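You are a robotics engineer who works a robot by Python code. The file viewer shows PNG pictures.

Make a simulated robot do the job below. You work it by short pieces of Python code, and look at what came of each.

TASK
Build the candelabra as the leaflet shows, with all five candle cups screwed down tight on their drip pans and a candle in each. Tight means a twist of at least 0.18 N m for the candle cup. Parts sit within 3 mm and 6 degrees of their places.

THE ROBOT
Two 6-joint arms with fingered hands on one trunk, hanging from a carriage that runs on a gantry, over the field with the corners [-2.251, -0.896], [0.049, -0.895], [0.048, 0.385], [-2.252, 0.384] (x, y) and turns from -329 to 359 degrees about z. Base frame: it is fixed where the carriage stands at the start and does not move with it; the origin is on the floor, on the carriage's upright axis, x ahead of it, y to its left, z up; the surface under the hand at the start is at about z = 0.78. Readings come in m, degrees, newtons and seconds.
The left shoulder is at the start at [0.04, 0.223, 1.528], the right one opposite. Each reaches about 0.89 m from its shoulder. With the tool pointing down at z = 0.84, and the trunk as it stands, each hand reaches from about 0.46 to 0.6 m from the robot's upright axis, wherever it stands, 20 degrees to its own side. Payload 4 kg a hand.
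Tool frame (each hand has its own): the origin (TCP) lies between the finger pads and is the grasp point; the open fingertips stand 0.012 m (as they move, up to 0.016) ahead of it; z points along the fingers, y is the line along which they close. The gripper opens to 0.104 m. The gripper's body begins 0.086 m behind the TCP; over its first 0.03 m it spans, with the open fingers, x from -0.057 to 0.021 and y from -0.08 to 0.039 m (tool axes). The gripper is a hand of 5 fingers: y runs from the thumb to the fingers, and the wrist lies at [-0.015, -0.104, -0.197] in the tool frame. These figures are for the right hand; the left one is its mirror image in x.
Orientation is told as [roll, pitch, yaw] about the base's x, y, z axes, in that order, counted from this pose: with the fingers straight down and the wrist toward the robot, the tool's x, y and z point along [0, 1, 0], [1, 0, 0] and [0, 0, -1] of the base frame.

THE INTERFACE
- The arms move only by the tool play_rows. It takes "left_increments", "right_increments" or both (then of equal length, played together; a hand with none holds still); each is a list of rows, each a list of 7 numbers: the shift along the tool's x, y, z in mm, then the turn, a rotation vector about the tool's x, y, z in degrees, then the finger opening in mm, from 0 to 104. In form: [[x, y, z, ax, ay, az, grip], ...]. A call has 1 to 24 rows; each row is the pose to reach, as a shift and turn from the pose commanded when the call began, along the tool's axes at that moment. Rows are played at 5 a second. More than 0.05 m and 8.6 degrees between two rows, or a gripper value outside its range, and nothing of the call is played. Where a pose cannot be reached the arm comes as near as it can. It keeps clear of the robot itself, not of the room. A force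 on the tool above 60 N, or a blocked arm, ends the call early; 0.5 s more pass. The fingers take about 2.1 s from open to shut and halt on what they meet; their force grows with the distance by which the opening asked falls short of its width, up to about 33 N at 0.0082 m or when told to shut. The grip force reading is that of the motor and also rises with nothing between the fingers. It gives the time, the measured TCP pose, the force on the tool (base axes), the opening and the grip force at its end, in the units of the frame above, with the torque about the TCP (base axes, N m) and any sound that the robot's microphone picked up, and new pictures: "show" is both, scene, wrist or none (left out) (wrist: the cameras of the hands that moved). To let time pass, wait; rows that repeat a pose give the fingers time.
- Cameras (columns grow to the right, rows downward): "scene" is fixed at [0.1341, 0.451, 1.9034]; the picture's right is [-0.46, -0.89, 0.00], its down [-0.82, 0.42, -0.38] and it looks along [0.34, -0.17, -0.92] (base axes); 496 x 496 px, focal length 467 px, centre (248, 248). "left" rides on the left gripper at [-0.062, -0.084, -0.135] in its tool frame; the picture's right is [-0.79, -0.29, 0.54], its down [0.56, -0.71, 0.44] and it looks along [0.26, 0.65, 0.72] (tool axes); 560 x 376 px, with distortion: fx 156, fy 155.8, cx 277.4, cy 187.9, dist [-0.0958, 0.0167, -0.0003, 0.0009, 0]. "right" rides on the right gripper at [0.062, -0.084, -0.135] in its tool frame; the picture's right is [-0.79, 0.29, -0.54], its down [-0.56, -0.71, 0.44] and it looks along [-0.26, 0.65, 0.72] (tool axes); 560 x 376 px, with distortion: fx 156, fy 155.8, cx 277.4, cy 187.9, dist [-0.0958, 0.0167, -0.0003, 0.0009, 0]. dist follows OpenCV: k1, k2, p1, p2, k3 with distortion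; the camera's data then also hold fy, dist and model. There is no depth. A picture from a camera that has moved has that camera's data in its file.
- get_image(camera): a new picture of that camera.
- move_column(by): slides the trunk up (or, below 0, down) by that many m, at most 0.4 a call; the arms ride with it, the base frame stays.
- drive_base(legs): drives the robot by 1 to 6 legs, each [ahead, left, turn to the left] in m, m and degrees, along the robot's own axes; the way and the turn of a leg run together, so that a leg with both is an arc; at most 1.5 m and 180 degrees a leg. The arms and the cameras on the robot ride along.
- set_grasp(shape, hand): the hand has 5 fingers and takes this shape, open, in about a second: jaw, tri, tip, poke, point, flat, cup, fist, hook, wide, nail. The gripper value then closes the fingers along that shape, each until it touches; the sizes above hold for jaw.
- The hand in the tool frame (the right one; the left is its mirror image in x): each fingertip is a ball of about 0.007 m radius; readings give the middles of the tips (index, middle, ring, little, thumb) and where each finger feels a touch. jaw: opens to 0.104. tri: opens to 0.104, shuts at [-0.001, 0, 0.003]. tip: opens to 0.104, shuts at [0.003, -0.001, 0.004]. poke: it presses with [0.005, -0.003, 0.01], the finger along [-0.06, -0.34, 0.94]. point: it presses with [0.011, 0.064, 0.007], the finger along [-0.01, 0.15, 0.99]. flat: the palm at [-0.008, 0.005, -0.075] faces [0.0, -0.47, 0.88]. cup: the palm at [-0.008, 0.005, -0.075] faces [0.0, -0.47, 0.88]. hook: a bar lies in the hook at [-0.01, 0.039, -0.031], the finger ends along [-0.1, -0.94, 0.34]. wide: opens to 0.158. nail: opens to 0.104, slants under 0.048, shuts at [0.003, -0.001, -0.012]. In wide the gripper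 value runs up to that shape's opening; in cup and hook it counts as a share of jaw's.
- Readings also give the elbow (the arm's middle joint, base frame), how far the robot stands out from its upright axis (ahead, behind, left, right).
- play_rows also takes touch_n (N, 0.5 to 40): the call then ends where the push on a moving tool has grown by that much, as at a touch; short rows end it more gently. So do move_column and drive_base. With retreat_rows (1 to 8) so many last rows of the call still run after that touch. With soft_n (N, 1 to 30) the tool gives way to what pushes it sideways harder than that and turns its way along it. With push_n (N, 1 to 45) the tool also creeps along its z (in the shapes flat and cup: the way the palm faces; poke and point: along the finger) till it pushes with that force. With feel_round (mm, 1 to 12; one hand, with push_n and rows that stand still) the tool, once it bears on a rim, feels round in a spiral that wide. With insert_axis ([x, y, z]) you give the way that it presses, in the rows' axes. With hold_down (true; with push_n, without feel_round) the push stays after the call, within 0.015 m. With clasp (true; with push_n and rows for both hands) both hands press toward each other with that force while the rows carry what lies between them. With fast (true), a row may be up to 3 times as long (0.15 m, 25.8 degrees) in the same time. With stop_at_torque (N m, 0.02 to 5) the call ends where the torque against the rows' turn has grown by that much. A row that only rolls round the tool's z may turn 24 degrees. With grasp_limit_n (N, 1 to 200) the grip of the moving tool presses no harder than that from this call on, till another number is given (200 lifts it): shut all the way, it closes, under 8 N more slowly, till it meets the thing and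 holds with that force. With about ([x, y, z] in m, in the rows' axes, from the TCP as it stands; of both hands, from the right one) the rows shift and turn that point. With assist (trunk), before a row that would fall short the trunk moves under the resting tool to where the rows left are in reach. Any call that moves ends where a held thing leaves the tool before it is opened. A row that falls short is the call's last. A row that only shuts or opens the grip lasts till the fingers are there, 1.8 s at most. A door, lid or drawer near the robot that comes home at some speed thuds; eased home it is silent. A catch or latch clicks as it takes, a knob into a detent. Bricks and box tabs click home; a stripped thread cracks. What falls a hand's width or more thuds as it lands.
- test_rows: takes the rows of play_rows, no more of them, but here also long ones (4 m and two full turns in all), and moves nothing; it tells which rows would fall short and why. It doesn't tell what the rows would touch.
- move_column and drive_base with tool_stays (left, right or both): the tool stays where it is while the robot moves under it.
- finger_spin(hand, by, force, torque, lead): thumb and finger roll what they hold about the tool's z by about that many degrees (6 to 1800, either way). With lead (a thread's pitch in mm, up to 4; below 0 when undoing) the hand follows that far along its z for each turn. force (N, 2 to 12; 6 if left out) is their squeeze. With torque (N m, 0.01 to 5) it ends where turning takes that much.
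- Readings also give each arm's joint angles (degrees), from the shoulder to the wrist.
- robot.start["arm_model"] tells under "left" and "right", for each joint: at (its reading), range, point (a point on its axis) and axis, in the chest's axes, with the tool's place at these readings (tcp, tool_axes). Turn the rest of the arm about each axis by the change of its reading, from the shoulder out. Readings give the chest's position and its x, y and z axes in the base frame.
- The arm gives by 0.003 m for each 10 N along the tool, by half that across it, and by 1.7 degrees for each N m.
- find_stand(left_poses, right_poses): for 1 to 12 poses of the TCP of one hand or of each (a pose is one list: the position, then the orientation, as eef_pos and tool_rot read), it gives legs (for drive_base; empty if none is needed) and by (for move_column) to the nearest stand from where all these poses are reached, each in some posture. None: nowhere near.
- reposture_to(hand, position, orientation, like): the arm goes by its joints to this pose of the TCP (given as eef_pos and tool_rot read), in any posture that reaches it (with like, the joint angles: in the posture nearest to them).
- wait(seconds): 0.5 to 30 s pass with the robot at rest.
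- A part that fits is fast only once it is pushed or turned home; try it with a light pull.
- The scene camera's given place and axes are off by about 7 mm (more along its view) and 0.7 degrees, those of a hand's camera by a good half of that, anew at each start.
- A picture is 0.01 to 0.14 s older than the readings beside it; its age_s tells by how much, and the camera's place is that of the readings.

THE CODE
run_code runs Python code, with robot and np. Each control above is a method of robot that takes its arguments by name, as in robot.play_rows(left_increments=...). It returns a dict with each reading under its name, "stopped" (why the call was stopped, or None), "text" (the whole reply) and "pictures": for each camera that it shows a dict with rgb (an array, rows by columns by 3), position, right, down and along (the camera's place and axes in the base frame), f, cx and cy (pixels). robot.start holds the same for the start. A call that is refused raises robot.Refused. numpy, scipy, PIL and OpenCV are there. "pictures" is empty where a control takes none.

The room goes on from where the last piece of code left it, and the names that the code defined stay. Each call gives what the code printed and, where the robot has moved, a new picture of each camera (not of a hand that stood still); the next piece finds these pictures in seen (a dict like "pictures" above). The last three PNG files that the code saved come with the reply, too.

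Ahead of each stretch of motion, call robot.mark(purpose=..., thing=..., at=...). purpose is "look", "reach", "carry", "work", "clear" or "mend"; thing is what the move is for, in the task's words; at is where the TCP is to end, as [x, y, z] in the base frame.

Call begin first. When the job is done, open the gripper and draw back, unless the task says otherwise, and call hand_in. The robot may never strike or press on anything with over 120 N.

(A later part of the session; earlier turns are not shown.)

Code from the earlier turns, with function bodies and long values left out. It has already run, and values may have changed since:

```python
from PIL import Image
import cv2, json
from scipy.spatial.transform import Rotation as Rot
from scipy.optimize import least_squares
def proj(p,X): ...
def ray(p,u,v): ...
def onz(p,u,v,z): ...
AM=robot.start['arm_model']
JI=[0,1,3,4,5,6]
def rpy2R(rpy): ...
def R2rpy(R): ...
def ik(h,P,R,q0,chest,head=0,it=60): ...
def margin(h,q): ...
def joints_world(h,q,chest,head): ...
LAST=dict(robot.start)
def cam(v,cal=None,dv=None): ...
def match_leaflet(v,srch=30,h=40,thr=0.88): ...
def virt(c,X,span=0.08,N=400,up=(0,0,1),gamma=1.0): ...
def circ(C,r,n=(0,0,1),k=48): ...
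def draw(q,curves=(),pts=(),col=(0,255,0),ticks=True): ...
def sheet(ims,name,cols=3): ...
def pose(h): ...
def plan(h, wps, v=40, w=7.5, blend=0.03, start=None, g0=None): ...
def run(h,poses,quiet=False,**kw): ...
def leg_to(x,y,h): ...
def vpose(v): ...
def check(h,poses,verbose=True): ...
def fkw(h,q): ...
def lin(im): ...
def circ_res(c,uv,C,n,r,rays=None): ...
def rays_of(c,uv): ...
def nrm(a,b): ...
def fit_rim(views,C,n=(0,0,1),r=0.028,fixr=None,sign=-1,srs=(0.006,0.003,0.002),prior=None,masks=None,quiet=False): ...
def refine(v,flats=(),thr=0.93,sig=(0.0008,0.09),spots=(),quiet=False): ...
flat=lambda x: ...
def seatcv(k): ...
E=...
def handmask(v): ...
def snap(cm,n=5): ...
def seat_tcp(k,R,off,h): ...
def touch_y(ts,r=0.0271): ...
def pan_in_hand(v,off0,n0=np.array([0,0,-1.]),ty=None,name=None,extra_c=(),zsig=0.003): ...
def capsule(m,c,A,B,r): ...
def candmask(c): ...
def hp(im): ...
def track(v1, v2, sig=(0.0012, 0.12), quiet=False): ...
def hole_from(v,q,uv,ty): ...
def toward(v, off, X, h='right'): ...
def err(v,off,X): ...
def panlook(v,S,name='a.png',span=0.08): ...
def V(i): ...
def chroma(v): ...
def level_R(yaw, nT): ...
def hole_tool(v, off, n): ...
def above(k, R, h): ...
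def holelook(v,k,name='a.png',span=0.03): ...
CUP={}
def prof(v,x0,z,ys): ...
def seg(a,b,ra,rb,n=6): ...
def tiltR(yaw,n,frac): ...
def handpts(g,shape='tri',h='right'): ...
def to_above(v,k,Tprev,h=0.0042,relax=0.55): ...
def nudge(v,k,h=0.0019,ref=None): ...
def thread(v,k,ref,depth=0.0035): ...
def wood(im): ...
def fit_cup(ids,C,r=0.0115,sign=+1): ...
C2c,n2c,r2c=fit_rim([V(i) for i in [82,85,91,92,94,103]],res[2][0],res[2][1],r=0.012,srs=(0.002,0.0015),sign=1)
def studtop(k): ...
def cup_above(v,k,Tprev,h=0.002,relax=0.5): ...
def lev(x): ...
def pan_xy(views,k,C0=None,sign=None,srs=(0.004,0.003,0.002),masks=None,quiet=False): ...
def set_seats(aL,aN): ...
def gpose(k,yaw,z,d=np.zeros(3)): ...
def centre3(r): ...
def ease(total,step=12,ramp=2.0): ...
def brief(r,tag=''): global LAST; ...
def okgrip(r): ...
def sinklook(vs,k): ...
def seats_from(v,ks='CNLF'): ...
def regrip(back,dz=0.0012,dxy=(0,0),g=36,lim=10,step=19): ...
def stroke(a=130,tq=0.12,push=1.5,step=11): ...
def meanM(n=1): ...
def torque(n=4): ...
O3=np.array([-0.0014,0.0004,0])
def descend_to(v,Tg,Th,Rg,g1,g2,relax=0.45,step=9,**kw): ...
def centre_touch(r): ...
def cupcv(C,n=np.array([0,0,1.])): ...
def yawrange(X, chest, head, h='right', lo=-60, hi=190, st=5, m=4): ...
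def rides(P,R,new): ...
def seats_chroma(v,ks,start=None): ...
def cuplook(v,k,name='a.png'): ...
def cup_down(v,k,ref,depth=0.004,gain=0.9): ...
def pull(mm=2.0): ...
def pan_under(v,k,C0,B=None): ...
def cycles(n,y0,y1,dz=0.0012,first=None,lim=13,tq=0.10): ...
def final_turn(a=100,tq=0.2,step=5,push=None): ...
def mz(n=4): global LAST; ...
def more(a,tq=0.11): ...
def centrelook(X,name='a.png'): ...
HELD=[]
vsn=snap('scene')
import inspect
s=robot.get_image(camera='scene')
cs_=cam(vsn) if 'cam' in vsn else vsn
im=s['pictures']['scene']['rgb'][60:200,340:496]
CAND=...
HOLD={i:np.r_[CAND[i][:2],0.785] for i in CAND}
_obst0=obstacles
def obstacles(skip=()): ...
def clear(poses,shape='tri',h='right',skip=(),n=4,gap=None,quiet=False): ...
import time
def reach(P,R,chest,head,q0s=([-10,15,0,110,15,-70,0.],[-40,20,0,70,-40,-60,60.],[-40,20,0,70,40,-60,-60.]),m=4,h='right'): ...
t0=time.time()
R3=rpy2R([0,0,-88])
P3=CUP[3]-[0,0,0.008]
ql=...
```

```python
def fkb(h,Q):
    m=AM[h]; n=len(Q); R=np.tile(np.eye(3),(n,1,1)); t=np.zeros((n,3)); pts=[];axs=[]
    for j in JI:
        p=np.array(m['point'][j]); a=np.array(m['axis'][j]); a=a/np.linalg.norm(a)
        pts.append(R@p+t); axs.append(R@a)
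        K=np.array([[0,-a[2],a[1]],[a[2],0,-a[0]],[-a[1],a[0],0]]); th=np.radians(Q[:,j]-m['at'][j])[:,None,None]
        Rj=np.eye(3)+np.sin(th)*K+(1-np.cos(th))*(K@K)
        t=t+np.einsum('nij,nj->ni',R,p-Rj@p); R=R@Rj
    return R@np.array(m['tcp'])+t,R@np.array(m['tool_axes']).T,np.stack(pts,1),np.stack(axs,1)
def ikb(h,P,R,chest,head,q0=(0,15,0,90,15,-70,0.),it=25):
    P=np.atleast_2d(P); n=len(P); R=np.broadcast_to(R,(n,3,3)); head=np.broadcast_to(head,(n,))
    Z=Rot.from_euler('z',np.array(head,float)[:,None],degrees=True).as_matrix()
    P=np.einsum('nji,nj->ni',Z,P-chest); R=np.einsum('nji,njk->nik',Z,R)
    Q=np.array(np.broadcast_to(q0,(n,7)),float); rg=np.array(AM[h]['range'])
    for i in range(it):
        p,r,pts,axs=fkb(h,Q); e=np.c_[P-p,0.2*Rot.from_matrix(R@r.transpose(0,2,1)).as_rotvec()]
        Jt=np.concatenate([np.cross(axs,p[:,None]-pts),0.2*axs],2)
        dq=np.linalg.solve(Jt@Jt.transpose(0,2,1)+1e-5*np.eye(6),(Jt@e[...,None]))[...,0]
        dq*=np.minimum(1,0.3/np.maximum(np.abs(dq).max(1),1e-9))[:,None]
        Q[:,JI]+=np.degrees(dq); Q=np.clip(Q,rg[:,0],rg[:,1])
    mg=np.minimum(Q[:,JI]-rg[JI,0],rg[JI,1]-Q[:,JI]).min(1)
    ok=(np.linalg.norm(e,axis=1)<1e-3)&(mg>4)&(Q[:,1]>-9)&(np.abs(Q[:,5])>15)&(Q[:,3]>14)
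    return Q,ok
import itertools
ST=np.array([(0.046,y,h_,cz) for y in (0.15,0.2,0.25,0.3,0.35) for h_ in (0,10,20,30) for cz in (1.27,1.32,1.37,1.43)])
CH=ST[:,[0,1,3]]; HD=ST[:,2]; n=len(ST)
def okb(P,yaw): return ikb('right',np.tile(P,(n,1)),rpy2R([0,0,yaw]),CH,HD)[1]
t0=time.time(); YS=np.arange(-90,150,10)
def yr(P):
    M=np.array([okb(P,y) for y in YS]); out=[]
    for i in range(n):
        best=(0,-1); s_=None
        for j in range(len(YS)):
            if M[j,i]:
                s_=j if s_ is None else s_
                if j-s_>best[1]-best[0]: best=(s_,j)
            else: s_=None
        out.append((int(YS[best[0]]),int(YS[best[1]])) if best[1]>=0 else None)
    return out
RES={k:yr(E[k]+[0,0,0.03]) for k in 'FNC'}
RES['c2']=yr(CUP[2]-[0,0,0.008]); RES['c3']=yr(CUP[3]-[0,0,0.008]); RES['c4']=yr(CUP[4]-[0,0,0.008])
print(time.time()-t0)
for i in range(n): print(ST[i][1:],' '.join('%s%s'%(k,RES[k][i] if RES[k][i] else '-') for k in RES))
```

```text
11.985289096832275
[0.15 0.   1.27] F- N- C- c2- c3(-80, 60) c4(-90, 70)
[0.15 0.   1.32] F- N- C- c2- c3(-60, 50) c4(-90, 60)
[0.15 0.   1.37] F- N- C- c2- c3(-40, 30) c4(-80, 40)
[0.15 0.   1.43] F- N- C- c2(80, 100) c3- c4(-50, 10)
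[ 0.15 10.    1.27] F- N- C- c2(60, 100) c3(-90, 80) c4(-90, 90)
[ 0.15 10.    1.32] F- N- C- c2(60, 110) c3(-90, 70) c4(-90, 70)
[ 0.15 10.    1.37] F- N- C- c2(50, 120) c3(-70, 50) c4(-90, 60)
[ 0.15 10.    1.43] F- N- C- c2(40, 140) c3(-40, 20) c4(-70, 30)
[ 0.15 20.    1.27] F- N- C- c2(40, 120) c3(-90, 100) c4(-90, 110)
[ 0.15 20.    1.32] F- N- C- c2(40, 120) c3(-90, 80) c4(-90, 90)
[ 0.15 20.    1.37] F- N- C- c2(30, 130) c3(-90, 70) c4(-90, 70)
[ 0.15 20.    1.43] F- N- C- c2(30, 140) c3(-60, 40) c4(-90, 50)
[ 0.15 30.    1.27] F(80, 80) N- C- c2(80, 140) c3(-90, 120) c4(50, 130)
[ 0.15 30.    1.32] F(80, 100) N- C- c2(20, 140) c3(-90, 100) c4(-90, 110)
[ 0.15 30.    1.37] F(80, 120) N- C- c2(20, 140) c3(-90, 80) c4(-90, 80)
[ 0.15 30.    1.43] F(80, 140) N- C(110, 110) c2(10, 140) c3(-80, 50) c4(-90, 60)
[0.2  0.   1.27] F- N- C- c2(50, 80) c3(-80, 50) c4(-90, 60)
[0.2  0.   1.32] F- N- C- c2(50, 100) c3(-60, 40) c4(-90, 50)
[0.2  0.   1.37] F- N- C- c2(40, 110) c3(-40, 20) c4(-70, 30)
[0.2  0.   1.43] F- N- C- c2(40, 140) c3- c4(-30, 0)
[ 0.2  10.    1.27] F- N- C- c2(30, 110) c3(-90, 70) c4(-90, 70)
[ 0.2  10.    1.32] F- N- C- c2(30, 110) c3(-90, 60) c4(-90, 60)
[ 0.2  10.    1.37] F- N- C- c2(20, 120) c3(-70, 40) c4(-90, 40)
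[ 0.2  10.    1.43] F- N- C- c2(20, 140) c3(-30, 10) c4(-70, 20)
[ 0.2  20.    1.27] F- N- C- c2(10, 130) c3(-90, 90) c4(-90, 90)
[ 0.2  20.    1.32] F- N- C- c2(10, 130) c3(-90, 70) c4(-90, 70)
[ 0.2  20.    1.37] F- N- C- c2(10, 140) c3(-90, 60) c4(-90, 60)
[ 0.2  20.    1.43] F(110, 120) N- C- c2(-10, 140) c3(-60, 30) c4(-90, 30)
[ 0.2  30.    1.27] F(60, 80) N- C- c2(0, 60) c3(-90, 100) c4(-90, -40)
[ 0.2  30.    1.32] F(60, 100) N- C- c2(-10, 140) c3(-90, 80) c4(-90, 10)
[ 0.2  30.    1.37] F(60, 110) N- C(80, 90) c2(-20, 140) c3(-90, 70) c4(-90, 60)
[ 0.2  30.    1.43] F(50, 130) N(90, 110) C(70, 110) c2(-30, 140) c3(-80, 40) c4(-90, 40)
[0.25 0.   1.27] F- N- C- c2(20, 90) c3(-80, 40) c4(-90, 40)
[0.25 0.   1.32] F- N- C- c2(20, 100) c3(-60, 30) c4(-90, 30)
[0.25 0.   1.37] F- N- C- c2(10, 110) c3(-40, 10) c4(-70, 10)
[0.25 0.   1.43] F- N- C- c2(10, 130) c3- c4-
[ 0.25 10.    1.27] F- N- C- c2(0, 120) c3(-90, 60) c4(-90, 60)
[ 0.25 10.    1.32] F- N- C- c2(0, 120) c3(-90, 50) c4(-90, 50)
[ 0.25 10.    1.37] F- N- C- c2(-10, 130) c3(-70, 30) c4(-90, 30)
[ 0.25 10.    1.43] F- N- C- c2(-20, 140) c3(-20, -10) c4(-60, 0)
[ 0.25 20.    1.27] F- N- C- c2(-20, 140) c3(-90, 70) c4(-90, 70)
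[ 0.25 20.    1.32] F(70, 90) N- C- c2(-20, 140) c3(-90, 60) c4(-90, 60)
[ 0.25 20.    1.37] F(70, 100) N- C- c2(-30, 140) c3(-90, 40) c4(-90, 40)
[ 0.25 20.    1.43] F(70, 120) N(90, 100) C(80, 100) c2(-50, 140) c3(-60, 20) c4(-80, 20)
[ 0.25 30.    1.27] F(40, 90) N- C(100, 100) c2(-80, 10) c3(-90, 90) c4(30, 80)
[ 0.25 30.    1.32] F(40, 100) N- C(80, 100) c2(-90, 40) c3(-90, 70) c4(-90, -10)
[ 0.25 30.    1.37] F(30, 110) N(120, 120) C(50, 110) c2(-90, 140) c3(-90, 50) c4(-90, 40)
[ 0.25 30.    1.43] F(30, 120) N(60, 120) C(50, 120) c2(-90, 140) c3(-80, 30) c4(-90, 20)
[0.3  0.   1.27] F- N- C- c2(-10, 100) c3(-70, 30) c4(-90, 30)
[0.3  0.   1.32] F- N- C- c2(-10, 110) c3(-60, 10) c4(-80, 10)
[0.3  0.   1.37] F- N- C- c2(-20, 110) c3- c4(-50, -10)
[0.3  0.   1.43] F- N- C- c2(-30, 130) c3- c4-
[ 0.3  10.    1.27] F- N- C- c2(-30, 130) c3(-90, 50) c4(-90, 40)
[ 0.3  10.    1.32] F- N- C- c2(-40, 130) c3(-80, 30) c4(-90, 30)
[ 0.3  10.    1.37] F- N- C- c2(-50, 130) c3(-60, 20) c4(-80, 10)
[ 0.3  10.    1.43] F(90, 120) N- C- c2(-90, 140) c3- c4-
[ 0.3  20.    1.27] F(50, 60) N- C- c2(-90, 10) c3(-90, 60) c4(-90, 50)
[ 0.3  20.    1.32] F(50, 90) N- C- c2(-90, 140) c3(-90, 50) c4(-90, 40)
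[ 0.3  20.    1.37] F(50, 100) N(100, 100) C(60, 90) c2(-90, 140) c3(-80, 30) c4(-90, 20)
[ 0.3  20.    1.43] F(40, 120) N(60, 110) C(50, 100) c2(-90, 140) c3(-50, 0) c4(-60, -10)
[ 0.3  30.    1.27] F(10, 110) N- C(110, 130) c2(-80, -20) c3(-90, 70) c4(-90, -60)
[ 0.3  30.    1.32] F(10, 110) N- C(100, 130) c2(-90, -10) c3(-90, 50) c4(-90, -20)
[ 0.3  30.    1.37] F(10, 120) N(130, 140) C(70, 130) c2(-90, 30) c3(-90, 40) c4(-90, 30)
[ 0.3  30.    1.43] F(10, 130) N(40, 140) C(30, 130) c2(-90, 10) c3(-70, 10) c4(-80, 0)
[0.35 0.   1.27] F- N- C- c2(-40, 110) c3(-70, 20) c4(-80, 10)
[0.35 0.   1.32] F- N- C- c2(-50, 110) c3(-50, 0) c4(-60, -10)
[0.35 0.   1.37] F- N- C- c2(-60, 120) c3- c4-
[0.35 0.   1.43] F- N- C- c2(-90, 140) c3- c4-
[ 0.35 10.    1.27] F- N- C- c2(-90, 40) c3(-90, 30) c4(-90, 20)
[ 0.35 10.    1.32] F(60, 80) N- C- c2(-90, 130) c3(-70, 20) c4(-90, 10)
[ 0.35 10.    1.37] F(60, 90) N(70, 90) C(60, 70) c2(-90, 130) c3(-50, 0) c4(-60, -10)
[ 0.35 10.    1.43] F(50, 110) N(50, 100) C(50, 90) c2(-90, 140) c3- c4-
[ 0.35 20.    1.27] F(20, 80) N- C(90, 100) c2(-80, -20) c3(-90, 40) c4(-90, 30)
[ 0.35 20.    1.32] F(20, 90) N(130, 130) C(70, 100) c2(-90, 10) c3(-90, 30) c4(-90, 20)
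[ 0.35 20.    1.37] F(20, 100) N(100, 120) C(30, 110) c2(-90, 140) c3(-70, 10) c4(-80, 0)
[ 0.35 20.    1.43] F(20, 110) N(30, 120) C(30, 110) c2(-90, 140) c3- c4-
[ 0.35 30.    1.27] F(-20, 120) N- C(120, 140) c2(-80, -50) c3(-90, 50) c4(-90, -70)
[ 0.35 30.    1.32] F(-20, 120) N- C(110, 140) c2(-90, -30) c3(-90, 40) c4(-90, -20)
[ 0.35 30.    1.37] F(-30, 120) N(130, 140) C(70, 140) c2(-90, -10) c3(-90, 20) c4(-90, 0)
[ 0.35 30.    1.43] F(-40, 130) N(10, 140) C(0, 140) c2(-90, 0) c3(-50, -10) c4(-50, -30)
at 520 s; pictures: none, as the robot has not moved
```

```python
ST=np.array([(x,y,h_,cz) for x,y,h_ in ((0.046,0.35,30),(0.046,0.35,27),(0.046,0.33,30),(0.046,0.37,27),(0.03,0.35,28)) for cz in (1.35,1.39,1.43,1.47,1.51)])
CH=ST[:,[0,1,3]]; HD=ST[:,2]; n=len(ST); YS=np.arange(-100,150,10)
RES={k:yr(E[k]+[0,0,0.03]) for k in 'FNC'}
RES['c2']=yr(CUP[2]-[0,0,0.008]); RES['c3']=yr(CUP[3]-[0,0,0.008]); RES['c4']=yr(CUP[4]-[0,0,0.008])
for i in range(n): print(ST[i],' '.join('%s%s'%(k,RES[k][i] if RES[k][i] else '-') for k in RES))
RES={'k%d'%i:yr(CAND[i]-[0,0,0.022]) for i in (0,2,4)}
RES.update({k:yr(E[k]+[0,0,0.12]) for k in 'LRFNC'})
for i in range(n): print(ST[i],' '.join('%s%s'%(k,RES[k][i] if RES[k][i] else '-') for k in RES))
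```

```text
[ 0.046  0.35  30.     1.35 ] F(-30, 120) N(140, 140) C(100, 140) c2(-100, -20) c3(-100, 30) c4(-100, 10)
[ 0.046  0.35  30.     1.39 ] F(-30, 120) N(110, 140) C(60, 140) c2(-100, 10) c3(-80, 10) c4(-90, 0)
[ 0.046  0.35  30.     1.43 ] F(-40, 130) N(10, 140) C(0, 140) c2(-100, 0) c3(-50, -10) c4(-50, -30)
[ 0.046  0.35  30.     1.47 ] F(-90, 130) N(10, 140) C(0, 140) c2(-100, -10) c3- c4-
[ 0.046  0.35  30.     1.51 ] F(-100, 140) N(10, 140) C(-10, 140) c2(-100, -10) c3- c4-
[ 0.046  0.35  27.     1.35 ] F(-10, 110) N(130, 140) C(80, 130) c2(-100, -10) c3(-90, 30) c4(-100, 10)
[ 0.046  0.35  27.     1.39 ] F(-10, 120) N(110, 140) C(10, 130) c2(-100, 10) c3(-80, 10) c4(-80, 0)
[ 0.046  0.35  27.     1.43 ] F(-10, 120) N(20, 140) C(10, 130) c2(-100, 0) c3(-50, -10) c4(-40, -30)
[ 0.046  0.35  27.     1.47 ] F(-20, 130) N(20, 140) C(10, 130) c2(-100, -10) c3- c4-
[ 0.046  0.35  27.     1.51 ] F(-30, 140) N(10, 140) C(0, 130) c2(-100, -10) c3- c4-
[ 0.046  0.33  30.     1.35 ] F(-10, 120) N(140, 140) C(90, 130) c2(-100, -10) c3(-100, 30) c4(-100, 20)
[ 0.046  0.33  30.     1.39 ] F(-10, 120) N(120, 140) C(10, 130) c2(-100, 10) c3(-90, 20) c4(-90, 10)
[ 0.046  0.33  30.     1.43 ] F(-20, 130) N(60, 140) C(10, 130) c2(-100, 0) c3(-60, 0) c4(-70, -10)
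[ 0.046  0.33  30.     1.47 ] F(-20, 130) N(20, 140) C(10, 130) c2(-100, 0) c3- c4-
[ 0.046  0.33  30.     1.51 ] F(-30, 140) N(20, 140) C(0, 140) c2(-100, -10) c3- c4-
[ 0.046  0.37  27.     1.35 ] F(-20, 120) N(130, 140) C(80, 130) c2(-100, -20) c3(-90, 20) c4(-90, 0)
[ 0.046  0.37  27.     1.39 ] F(-30, 120) N(110, 140) C(0, 130) c2(-100, 10) c3(-70, 0) c4(-70, -10)
[ 0.046  0.37  27.     1.43 ] F(-30, 120) N(10, 140) C(0, 130) c2(-100, 0) c3- c4-
[ 0.046  0.37  27.     1.47 ] F(-90, 130) N(0, 140) C(-10, 130) c2(-100, -10) c3- c4-
[ 0.046  0.37  27.     1.51 ] F(-100, 140) N(0, 140) C(-10, 140) c2(50, 140) c3- c4-
[ 0.03  0.35 28.    1.35] F(-20, 120) N(120, 140) C(70, 130) c2(-100, 0) c3(-90, 20) c4(-90, 10)
[ 0.03  0.35 28.    1.39] F(-30, 120) N(100, 140) C(0, 130) c2(-100, 10) c3(-70, 0) c4(-70, -10)
[ 0.03  0.35 28.    1.43] F(-30, 120) N(10, 140) C(0, 130) c2(-100, 0) c3- c4-
[ 0.03  0.35 28.    1.47] F(-90, 130) N(10, 140) C(0, 130) c2(-100, 0) c3- c4-
[ 0.03  0.35 28.    1.51] F(-100, 140) N(0, 140) C(-10, 140) c2(-100, -10) c3- c4-
[ 0.046  0.35  30.     1.35 ] k0(-100, 60) k2(-90, 30) k4(-70, -10) L(100, 110) R(130, 140) F(-20, 120) N- C(120, 140)
[ 0.046  0.35  30.     1.39 ] k0(-90, 50) k2(-80, 20) k4- L(70, 110) R(-50, -10) F(-20, 120) N- C(110, 140)
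[ 0.046  0.35  30.     1.43 ] k0(-80, 30) k2(-60, 0) k4- L(60, 110) R(-60, 20) F(-20, 120) N- C(100, 140)
[ 0.046  0.35  30.     1.47 ] k0(-60, 10) k2- k4- L(60, 120) R(-70, 60) F(-30, 120) N(120, 140) C(70, 140)
[ 0.046  0.35  30.     1.51 ] k0- k2- k4- L(50, 130) R(-80, 140) F(-40, 130) N(80, 140) C(0, 140)
[ 0.046  0.35  27.     1.35 ] k0(-100, 50) k2(-90, 30) k4(-60, -10) L- R(120, 140) F(0, 110) N- C(100, 130)
[ 0.046  0.35  27.     1.39 ] k0(-90, 40) k2(-80, 10) k4- L(70, 100) R(-50, 10) F(0, 110) N- C(100, 130)
[ 0.046  0.35  27.     1.43 ] k0(-70, 30) k2(-60, 0) k4- L(70, 110) R(-60, 40) F(-10, 110) N(140, 140) C(80, 130)
[ 0.046  0.35  27.     1.47 ] k0(-50, 10) k2- k4- L(60, 110) R(-70, 140) F(-10, 120) N(110, 140) C(60, 130)
[ 0.046  0.35  27.     1.51 ] k0- k2- k4- L(60, 120) R(-80, 140) F(-10, 120) N(80, 140) C(10, 130)
[ 0.046  0.33  30.     1.35 ] k0(-100, 60) k2(-100, 30) k4(-70, 0) L- R(130, 140) F(0, 110) N- C(110, 140)
[ 0.046  0.33  30.     1.39 ] k0(-100, 50) k2(-80, 20) k4(-50, -20) L(70, 100) R(-50, 0) F(0, 120) N- C(100, 130)
[ 0.046  0.33  30.     1.43 ] k0(-80, 40) k2(-70, 10) k4- L(70, 110) R(-60, 30) F(-10, 120) N- C(90, 130)
[ 0.046  0.33  30.     1.47 ] k0(-60, 20) k2(-20, -20) k4- L(60, 120) R(-70, 140) F(-10, 120) N(120, 140) C(70, 130)
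[ 0.046  0.33  30.     1.51 ] k0(-10, -10) k2- k4- L(60, 130) R(-80, 140) F(-10, 130) N(90, 140) C(10, 130)
[ 0.046  0.37  27.     1.35 ] k0(-100, 50) k2(-90, 20) k4(-50, -30) L(100, 100) R(130, 140) F(-20, 110) N- C(110, 140)
[ 0.046  0.37  27.     1.39 ] k0(-90, 40) k2(-70, 10) k4- L(60, 110) R(-50, 0) F(-20, 110) N- C(110, 140)
[ 0.046  0.37  27.     1.43 ] k0(-70, 20) k2(-50, -10) k4- L(60, 110) R(-60, 20) F(-20, 120) N(140, 140) C(90, 130)
[ 0.046  0.37  27.     1.47 ] k0(-50, 0) k2- k4- L(50, 120) R(-70, 140) F(-30, 120) N(120, 140) C(60, 130)
[ 0.046  0.37  27.     1.51 ] k0- k2- k4- L(50, 120) R(-80, 140) F(-30, 120) N(70, 140) C(0, 130)
[ 0.03  0.35 28.    1.35] k0(-90, 50) k2(-80, 20) k4(-40, -30) L(80, 90) R(120, 140) F(-20, 110) N- C(100, 130)
[ 0.03  0.35 28.    1.39] k0(-80, 40) k2(-70, 10) k4- L(60, 100) R(-50, 10) F(-20, 110) N(140, 140) C(90, 130)
[ 0.03  0.35 28.    1.43] k0(-70, 20) k2(-40, -20) k4- L(60, 110) R(-60, 30) F(-20, 120) N(130, 140) C(80, 130)
[ 0.03  0.35 28.    1.47] k0(-40, 0) k2- k4- L(50, 120) R(-70, 140) F(-30, 120) N(100, 140) C(0, 130)
[ 0.03  0.35 28.    1.51] k0- k2- k4- L(50, 120) R(-80, 140) F(-30, 120) N(50, 140) C(0, 130)
at 520 s; pictures: none, as the robot has not moved
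```

```python
NS=(0.044,0.34,29)
P1,R1=np.array([0.470,0.330,1.022]),rpy2R([0,0,55])
ps=plan('right',[(np.array([0.460,0.349,1.005]),rpy2R([0,0,66]),48),(P1,R1,48)],25,7,0.015); check('right',ps); clear(ps)
P2,R2=rides(P1,R1,NS); print(P2,R2rpy(R2)); print(leg_to(*NS))
b=np.array(LAST['robot x, y, heading']); clear([(*rides(P1,R1,b+(np.array(NS)-b)*t),48) for t in np.linspace(0,1,15)])
print('left rides to',rides(*pose('left'),NS)[0])
for yaw in (8,3,0,-5):
    Rg=tiltR(yaw,n2c,1); Tg=CUP[2]+Rg[:,2]*0.0075-Rg@O3
    Q,ok=ikb('right',np.array([Tg,Tg-Rg[:,2]*0.04]),Rg,np.array([0.044,0.34,1.432]),29); print(yaw,np.round(Q),ok); clear([(Tg,Rg,42)],skip=('c2',))
```

```text
check n=4 margin 13 maxdq 8 min|q6| 70 q2 30..34 rack 0.49 err 0.0000 [-18.  34.   0. 131.  33. -70.   2.]
clear: ['panC 48 @0 [0, -31, 3]', 'cupL 59 @0 [9, 31, 4]', 'stem 60 @0 [0, -34, -4]', 'panL 88 @0 [-10, 31, 4]']
[0.53736077 0.24853694 1.022     ] [ 0.   0.  49.7]
[0.0441, -0.0689, -5.3]
clear: ['stem 38 @8 [0, -31, 3]', 'panC 44 @5 [0, -31, 3]', 'panF 68 @13 [-10, 31, 4]', 'armF 69 @13 [-10, 31, 4]']
left rides to [0.19141465 0.75987833 0.9124    ]
8 [[-49.  19.   0.  96. -42. -27.  69.]
 [-53.  21.   0. 106. -36. -33.  63.]] [ True  True]
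clear: ['trayrim 8 @0 [-10, 28, 4]', 'panN 104 @0 [66, -94, -146]', 'panR 111 @0 [11, 26, -79]', 'armN 120 @0 [66, -94, -146]']
3 [[-48.  18.   0.  96. -44. -30.  73.]
 [-52.  19.   0. 106. -38. -36.  68.]] [ True  True]
clear: ['trayrim 7 @0 [-10, 28, 4]', 'panN 95 @0 [66, -94, -146]', 'armN 111 @0 [66, -94, -146]', 'panR 111 @0 [11, 26, -79]']
0 [[-48.  17.   0.  96. -45. -32.  76.]
 [-52.  18.   0. 106. -40. -38.  70.]] [ True  True]
clear: ['trayrim 6 @0 [-10, 28, 4]', 'panN 89 @0 [66, -94, -146]', 'armN 105 @0 [66, -94, -146]', 'panR 111 @0 [11, 26, -79]']
-5 [[-47.  16.   0.  96. -47. -35.  80.]
 [-51.  16.   0. 106. -42. -41.  73.]] [ True  True]
clear: ['trayrim 5 @0 [-10, 28, 4]', 'panN 80 @0 [66, -94, -146]', 'armN 95 @0 [66, -94, -146]', 'panR 112 @0 [11, 22, -90]']
at 520 s; pictures: none, as the robot has not moved
```

```python
Rg=tiltR(8,n2c,1); Tg=CUP[2]+Rg[:,2]*0.0075-Rg@O3
robot.mark(purpose='reach',thing='candle cup',at=[round(float(x),4) for x in Tg])
r=run('right',ps,quiet=True); brief(r)
r=robot.drive_base(legs=[leg_to(*NS)]); brief(r); print(r['robot x, y, heading'],r['chest position'],r['left_eef_pos'])
ch=np.array(r['chest position']); hd=r['robot x, y, heading'][2]
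Th=Tg-Rg[:,2]*0.042
ps=plan('right',[(np.array([0.50,0.15,1.005]),rpy2R([0,0,30]),46),(np.array([0.425,0.062,0.93]),tiltR(14,n2c,0.5),44),(Th-Rg[:,2]*0.025,Rg,44),(Th,Rg,44)],38,7.5,0.03)
check('right',ps); clear(ps)
```

```text
> right joints allow a turn about the tool's z of: [120.0, -90.0]
 t 520.8 [0.4704, 0.3295, 1.0205] [-0.1, -0.4, 55.0] F [0.1, -0.1, 0.1] M [-0.01, -0.02, -0.01] gap 0.0461 gf 0.1  []
 t 522.1 [0.5359, 0.2507, 1.0202] [-0.2, -0.3, 49.8] F [-0.3, -0.2, -0.4] M [0.0, -0.01, 0.03] gap 0.0461 gf 0.0  []
[0.0434, 0.3468, 29.0] [0.0422, 0.3438, 1.4323] [0.1898, 0.761, 0.9119]
check n=11 margin 4 maxdq 34 min|q6| 34 q2 22..74 rack 0.59 err 0.0156 [-53.  22.   0. 106. -36. -34.  64.]
clear: ['c2 24 @10 [9, 29, 4]', 'panC 43 @1 [9, 31, 4]', 'cupR 44 @4 [9, 30, 4]', 'trayrim 47 @10 [0, -29, 3]']
at 522 s; pictures: scene, right, left
```

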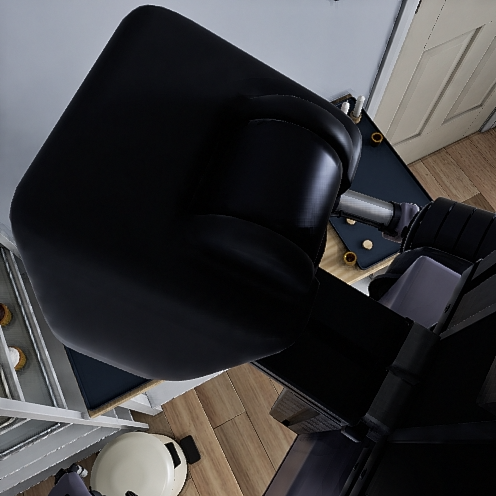

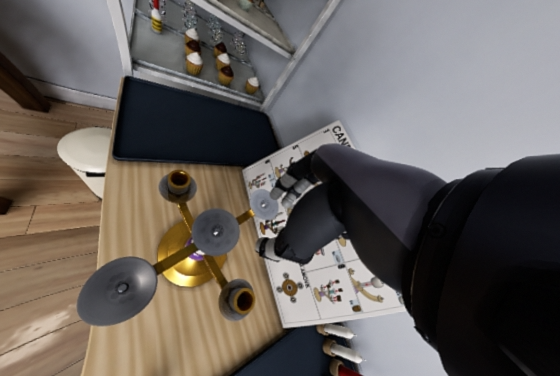

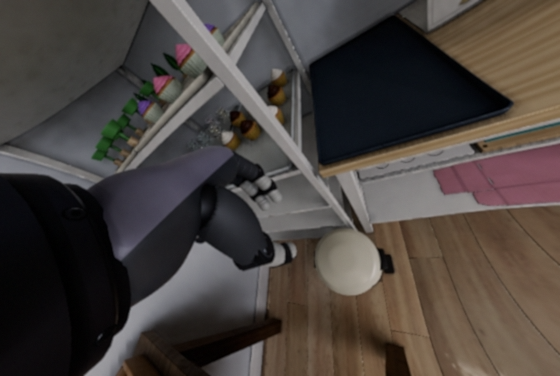

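```python
v=snap('right'); vA=v; refine(v); print(v['id'], seats_chroma(v,'CNF'))
def qpath(ps,h='right',chest=None,head=None):
    q=np.array(LAST[h+'_joint angles']); 
    for P,R,g in ps:
        q,e=ik(h,P,R,q,np.array(LAST['chest position']) if chest is None else chest,LAST['robot x, y, heading'][2] if head is None else head); print(np.round(P,3),np.round(R2rpy(R)),np.round(q),'%.4f'%e)
ps=plan('right',[(np.array([0.555,0.15,0.985]),rpy2R([0,0,25]),46),(np.array([0.52,0.06,0.925]),tiltR(12,n2c,0.2),44),(np.array([0.43,0.04,0.875]),tiltR(8,n2c,0.7),44),(Th,Rg,44)],38,7.5,0.03)
check('right',ps); clear(ps); qpath(ps)
```

```text
Traceback (most recent call last):
  File "code229", line 2, in <module>
    v=snap('right'); vA=v; refine(v); print(v['id'], seats_chroma(v,'CNF'))
                           ~~~~~~^^^
  File "code82", line 9, in refine
    n=match_leaflet(v,12)
  File "code12", line 38, in match_leaflet
    Y=X+(best[0]-srch)*RES*ex+(best[1]-srch)*RES*ey
        ~~~~~~~~~~~~~~^~~~
TypeError: unsupported operand type(s) for *: 'float' and 'dict'
at 522 s; pictures: none, as the robot has not moved
```

```python
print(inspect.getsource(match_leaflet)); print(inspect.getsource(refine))
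import types,dis
mine={'RES','n','s','b','ST','CH','HD','YS','t0','R3','P3','Xc','QV','QS','P1','R1','P2','R2','NS','Q','ok','HOLD','CAND','cs_','tips','X','res','im','d','o','t','reach','yr','okb','sc_','row','q','ql','f','i','j','u','v','z','nm','R','P','cz','y0','fkb','ikb','vA','qpath'}
def gl(co):
    out={i.argval for i in dis.get_instructions(co) if i.opname=='LOAD_GLOBAL'}
    for c in co.co_consts:
        if isinstance(c,types.CodeType): out|=gl(c)
    return out
for k_,f_ in list(globals().items()):
    if isinstance(f_,types.FunctionType) and f_.__code__.co_filename.startswith('code'):
        h_=gl(f_.__code__)&mine
        if h_: print(k_,f_.__code__.co_filename,h_)
import linecache
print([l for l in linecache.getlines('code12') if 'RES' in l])
```

```text
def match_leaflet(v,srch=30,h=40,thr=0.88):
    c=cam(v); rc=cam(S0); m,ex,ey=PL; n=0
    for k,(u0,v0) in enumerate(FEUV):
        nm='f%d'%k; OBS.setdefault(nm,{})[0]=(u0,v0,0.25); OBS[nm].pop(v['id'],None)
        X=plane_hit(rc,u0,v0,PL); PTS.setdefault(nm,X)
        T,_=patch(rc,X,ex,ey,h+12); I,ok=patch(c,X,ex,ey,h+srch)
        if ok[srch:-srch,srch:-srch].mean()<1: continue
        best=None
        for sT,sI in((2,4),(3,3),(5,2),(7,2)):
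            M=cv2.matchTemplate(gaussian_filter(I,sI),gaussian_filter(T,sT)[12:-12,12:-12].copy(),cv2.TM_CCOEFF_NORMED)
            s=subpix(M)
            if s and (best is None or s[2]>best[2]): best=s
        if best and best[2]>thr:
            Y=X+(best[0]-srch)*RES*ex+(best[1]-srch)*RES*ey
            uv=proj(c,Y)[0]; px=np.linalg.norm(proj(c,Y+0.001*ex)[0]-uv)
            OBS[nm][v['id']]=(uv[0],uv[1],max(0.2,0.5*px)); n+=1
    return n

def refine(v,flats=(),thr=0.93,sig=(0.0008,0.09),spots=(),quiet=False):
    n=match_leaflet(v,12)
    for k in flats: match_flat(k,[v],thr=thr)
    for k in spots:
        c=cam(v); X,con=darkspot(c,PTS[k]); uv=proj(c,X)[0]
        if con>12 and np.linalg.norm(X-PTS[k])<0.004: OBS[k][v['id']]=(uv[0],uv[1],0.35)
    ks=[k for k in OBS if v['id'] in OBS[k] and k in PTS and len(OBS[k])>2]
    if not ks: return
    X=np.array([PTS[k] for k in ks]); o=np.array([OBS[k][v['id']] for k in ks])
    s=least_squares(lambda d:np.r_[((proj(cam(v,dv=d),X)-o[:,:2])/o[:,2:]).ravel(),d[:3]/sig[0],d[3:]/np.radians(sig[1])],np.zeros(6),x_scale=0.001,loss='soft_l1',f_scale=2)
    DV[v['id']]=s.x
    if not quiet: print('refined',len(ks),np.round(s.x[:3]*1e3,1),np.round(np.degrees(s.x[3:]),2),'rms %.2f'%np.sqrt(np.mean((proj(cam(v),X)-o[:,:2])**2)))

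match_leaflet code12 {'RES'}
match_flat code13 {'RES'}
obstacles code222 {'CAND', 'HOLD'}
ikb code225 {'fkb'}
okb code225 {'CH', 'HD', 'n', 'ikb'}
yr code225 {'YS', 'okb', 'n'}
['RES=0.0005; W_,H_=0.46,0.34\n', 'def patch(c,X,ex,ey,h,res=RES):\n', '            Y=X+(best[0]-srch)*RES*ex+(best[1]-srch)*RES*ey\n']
at 522 s; pictures: none, as the robot has not moved
```

```python
RES=0.0005
v=vA; refine(v); print(v['id'], seats_chroma(v,'CNF'))
def qpath(ps,h='right',chest=None,head=None):
    q=np.array(LAST[h+'_joint angles']); 
    for P,R,g in ps:
        q,e=ik(h,P,R,q,np.array(LAST['chest position']) if chest is None else chest,LAST['robot x, y, heading'][2] if head is None else head); print(np.round(P,3),np.round(R2rpy(R)),np.round(q),'%.4f'%e)
ps=plan('right',[(np.array([0.555,0.15,0.985]),rpy2R([0,0,25]),46),(np.array([0.52,0.06,0.925]),tiltR(12,n2c,0.2),44),(np.array([0.43,0.04,0.875]),tiltR(8,n2c,0.7),44),(Th,Rg,44)],38,7.5,0.03)
check('right',ps); clear(ps); qpath(ps)
```

```text
refined 11 [ 1.4 -0.7 -0.8] [-0.04 -0.01 -0.01] rms 0.07
C [0.4889 0.2564 0.968 ] tilt 0.0 to az -120 r 0.0275 [37] med 0.56
C [0.3977 0.2222 0.9441] tilt 0.0 to az 64 r 0.0272 [40] med 0.4
C [0.5798 0.2966 0.943 ] tilt 0.0 to az -41 r 0.0280 [8] med 0.27
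160 {'C': array([0.48893758, 0.25641894, 0.96797245]), 'N': array([0.39765835, 0.22215322, 0.94408469]), 'F': array([0.57983628, 0.29662119, 0.94300299])}
check n=13 margin 13 maxdq 11 min|q6| 34 q2 22..53 rack 0.59 err 0.0000 [-53.  22.   0. 106. -36. -34.  64.]
clear: ['c2 24 @11 [0, -29, 3]', 'panC 43 @0 [0, -31, 3]', 'cupR 46 @4 [0, -30, 3]', 'trayrim 47 @12 [0, -29, 3]']
[0.538 0.24  1.016] [-0. -0. 47.] [-19.  36.   0. 130.  31. -67.   5.] 0.0000
[0.543 0.214 1.007] [-0. -0. 41.] [-24.  41.   0. 129.  28. -61.  14.] 0.0000
[0.548 0.186 0.998] [-0. -0. 34.] [-29.  46.   0. 127.  24. -55.  26.] 0.0000
[0.552 0.158 0.987] [-0. -0. 27.] [-34.  50.   0. 125.  18. -50.  37.] 0.0000
[0.547 0.131 0.972] [-1.  0. 22.] [-39.  52.   0. 122.  12. -45.  47.] 0.0000
[0.537 0.103 0.954] [-1.  0. 18.] [-44.  53.   0. 119.   6. -41.  56.] 0.0000
[0.526 0.077 0.936] [-2.  0. 14.] [-47.  53.   0. 116.  -1. -38.  64.] 0.0000
[0.506 0.059 0.918] [-3.  0. 12.] [-49.  49.   0. 114.  -7. -37.  67.] 0.0000
[0.478 0.051 0.902] [-5.  0. 10.] [-51.  43.   0. 113. -12. -38.  66.] 0.0000
[0.448 0.044 0.885] [-7.  0.  9.] [-52.  37.   0. 112. -19. -37.  65.] 0.0000
[0.418 0.042 0.869] [-9.  0.  8.] [-53.  30.   0. 110. -26. -36.  64.] 0.0000
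[0.39  0.044 0.854] [-11.   0.   8.] [-53.  24.   0. 108. -33. -34.  64.] 0.0000
[0.378 0.045 0.847] [-12.   0.   8.] [-53.  22.   0. 106. -36. -34.  64.] 0.0000
at 522 s; pictures: none, as the robot has not moved
```

```python
E['C'][:2]=[0.4886,0.2563]; E['N'][:2]=[0.3977,0.2218]; E['F'][:2]=2*E['C'][:2]-E['N'][:2]
r=run('right',ps+[ps[-1]],quiet=True); brief(r)
v=snap('right'); refine(v,flats=('st1','st2')); Pv,Rv=vpose(v)
q=virt(cam(v),CUP[2]-[0,0,0.008],0.08,800,gamma=0.55); Image.fromarray(draw(q,cupcv(CUP[2],n2c))).save('a.png')
print(Pv-Th)
```

```text
> right joints allow a turn about the tool's z of: [130.0, -170.0]
 t 525.2 [0.3769, 0.0452, 0.8481] [-11.9, 0.0, 8.0] F [-0.2, 0.3, -0.3] M [0.01, 0.0, 0.0] gap 0.044 gf 0.1  []
refined 13 [ 0.5 -0.7 -0.2] [ 0.01  0.06 -0.06] rms 0.10
[-0.00039771 -0.00021228  0.00056799]
at 525 s; pictures: scene, right, a.png
```

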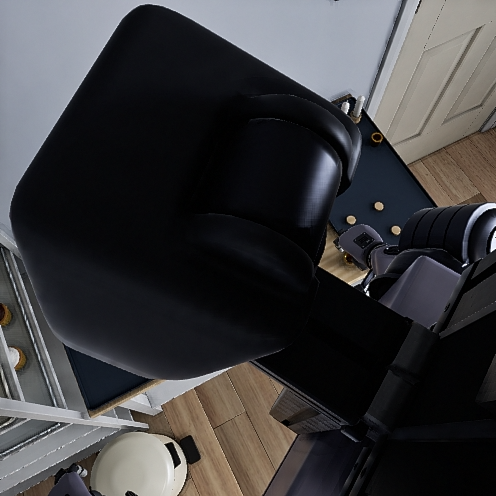

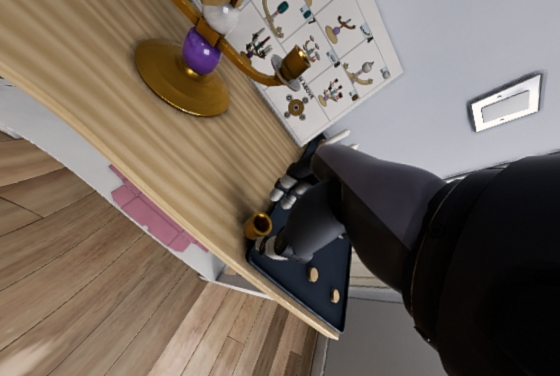

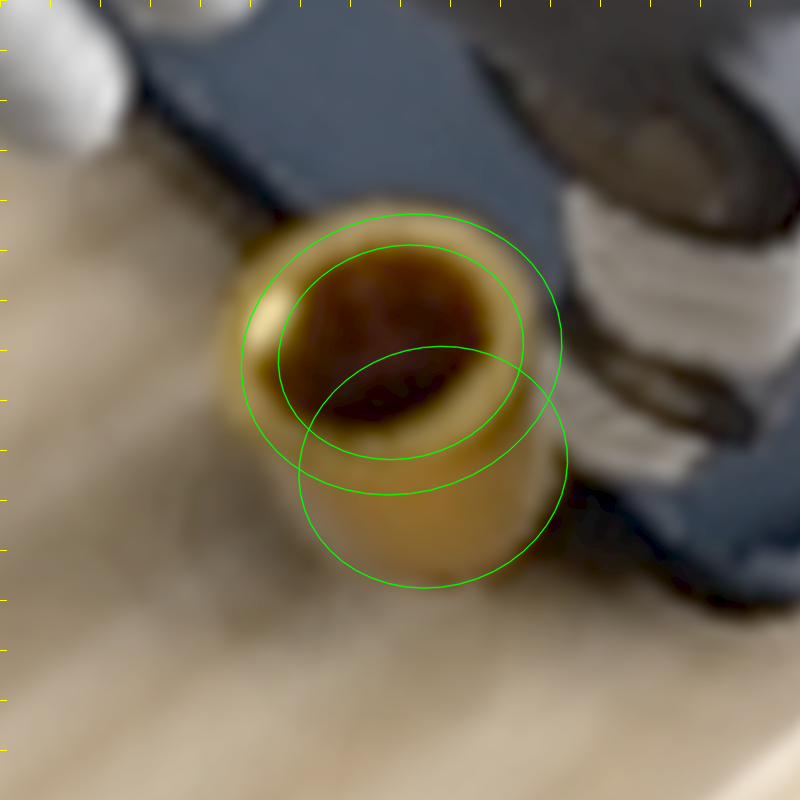

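```python
vB=v; cands=[]
for i in range(60,vB['id']+1):
    try: w=V(i)
    except Exception: continue
    c=cam(w); uv=proj(c,CUP[2])[0]; d=CUP[2]-c['position']; D=np.linalg.norm(d)
    if d@c['along']>0.3*D and 10<uv[0]<550 and 10<uv[1]<366 and D<0.32 and c['rgb'].shape[1]==560: cands.append((i,round(D,3),np.round(uv).astype(int).tolist()))
print(cands)
ids=[c_[0] for c_ in cands]; sel=ids[::max(1,len(ids)//8)][-8:]+[vB['id']]
ims=[]
for i in sel:
    q=virt(cam(V(i)),CUP[2]-[0,0,0.008],0.07,400,gamma=0.6); im=draw(q,cupcv(CUP[2],n2c)); cv2.putText(im,str(i),(10,30),0,0.8,(255,255,0),2); ims.append(im)
sheet(ims,'a.png',3)
```

```text
[(65, np.float64(0.226), [109, 291]), (67, np.float64(0.167), [69, 264]), (68, np.float64(0.142), [30, 263]), (69, np.float64(0.142), [30, 263]), (70, np.float64(0.16), [70, 260]), (71, np.float64(0.157), [69, 336]), (74, np.float64(0.154), [67, 336]), (82, np.float64(0.168), [73, 247]), (85, np.float64(0.151), [36, 265]), (91, np.float64(0.152), [216, 330]), (92, np.float64(0.134), [227, 339]), (93, np.float64(0.13), [232, 336]), (94, np.float64(0.143), [215, 326]), (122, np.float64(0.188), [263, 354]), (123, np.float64(0.167), [283, 360]), (128, np.float64(0.257), [66, 282]), (131, np.float64(0.288), [62, 244]), (132, np.float64(0.269), [53, 242]), (139, np.float64(0.268), [66, 212]), (141, np.float64(0.256), [34, 287]), (142, np.float64(0.204), [298, 244]), (143, np.float64(0.186), [313, 245]), (144, np.float64(0.187), [314, 245]), (161, np.float64(0.203), [261, 225])]
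at 525 s; pictures: a.png
```

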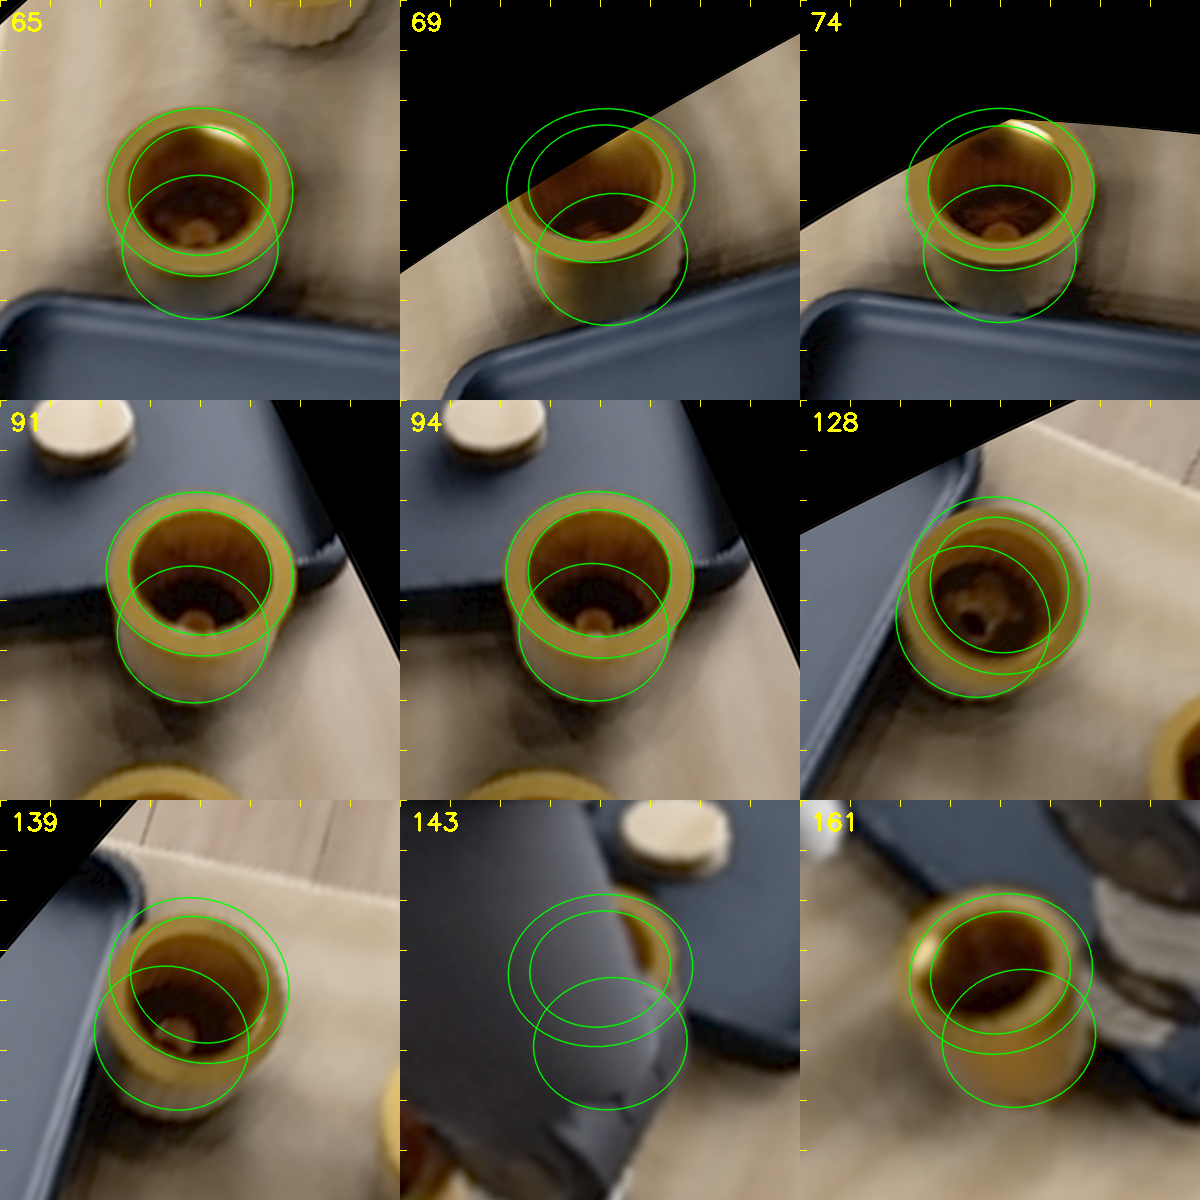

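```python
q=virt(cam(vB),CUP[2]-[0,0,0.008],0.08,800,gamma=0.55)
inn=np.array([(260,372),(330,268),(400,247),(460,268),(491,330),(470,382),(410,420),(340,432),(288,415)],float)
out=np.array([(214,350),(238,268),(300,220),(400,197),(490,228),(535,300)],float)
bot=np.array([(315,540),(370,574),(430,583),(500,568),(552,515)],float)
def dist(cv,p):
    u=proj(q,cv); return np.linalg.norm(u[None]-p[:,None],axis=2).min(1)
def f_(x):
    nn=nrm(x[3],x[4]); C=x[:3]; st=np.hypot(*nn[:2])
    return np.r_[dist(circ(C,0.0118,nn,400),inn)/4,dist(circ(C,0.0158,nn,400),out)/4,dist(circ(C-0.029*nn,x[5],nn,400),bot)/8,(C[2]-(0.781+0.0305*nn[2]+0.0125*st))/0.0007,(x[5]-0.0135)/0.0007]
s_=least_squares(f_,np.r_[CUP[2]+[0.003,0,0],n2c[:2]/n2c[2],0.0135],x_scale=[1e-3]*3+[0.03]*2+[1e-3],diff_step=1e-4)
x=s_.x; nn=nrm(x[3],x[4]); print(np.round(x,4),np.degrees(np.arccos(nn[2])),np.degrees(np.arctan2(nn[1],nn[0])),np.round(s_.fun,1))
ims=[draw(virt(cam(V(i)),CUP[2]-[0,0,0.008],0.07,500,gamma=0.6),cupcv(x[:3],nn)+[circ(x[:3]-0.029*nn,x[5],nn)]) for i in (161,139,141,143)]
sheet(ims,'a.png',2)
```

```text
[0.3829 0.0368 0.8135 0.0657 0.2062 0.0135] 12.211112598190308 72.33977062199098 [ 0.6  4.4  2.8  1.8  0.2  0.3  1.1  0.6  0.1  0.4  2.6  2.1  1.8  1.2
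  1.2  0.3  1.2  1.   0.5  1.4  0.1 -0. ]
at 525 s; pictures: a.png
```

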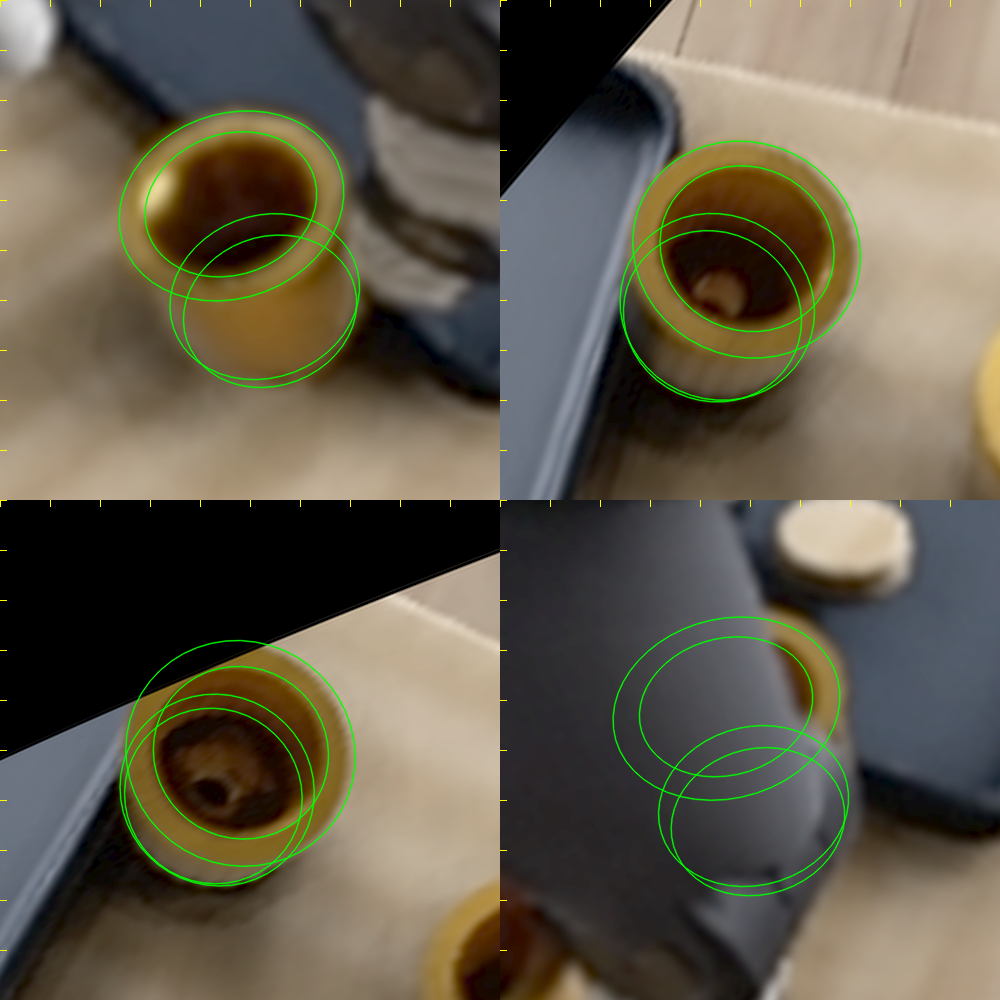

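```python
CUP[2]=np.array([0.3827,0.0366,0.8137]); n2c=nrm(0.045,0.208)
Rg=tiltR(6,n2c,1); Tg2=CUP[2]+Rg[:,2]*0.0075-Rg@O3
clear([(Tg2-Rg[:,2]*d_,Rg,42) for d_ in (0,0.01,0.02)])
robot.mark(purpose='reach',thing='candle cup',at=[round(float(x),4) for x in Tg2])
r=descend_to(vB,Tg2,Th,Rg,44,41)
v=snap('right'); refine(v,flats=('st1','st2')); Pv,Rv=vpose(v); print('cup in tool',np.round(Rv.T@(CUP[2]-Pv)*1e3,1))
q=virt(cam(v),CUP[2]-[0,0,0.008],0.08,800,gamma=0.55); Image.fromarray(draw(q,cupcv(CUP[2],n2c))).save('a.png')
```

```text
clear: ['c2 4 @0 [9, 28, 4]', 'trayrim 6 @0 [-10, 28, 4]', 'panN 89 @2 [66, -94, -146]', 'panR 101 @2 [11, 29, -68]']
   > left_mean force: [-0.06, 0.16, 0.11]
   > right_mean force: [0.33, -0.13, -0.18]
   > right joints allow a turn about the tool's z of: [140.0, -180.0]
 t 527.6 [0.3828, 0.0351, 0.8072] [-11.5, 3.6, 5.8] F [0.33, -0.13, -0.18] M [-0.03, 0.02, -0.01] gap 0.0407 gf 0.1  []
refined 6 [ 0.4  0.3 -0.2] [0.   0.04 0.02] rms 0.08
cup in tool [-0.2 -0.8 -6.8]
at 528 s; pictures: scene, right, a.png
```

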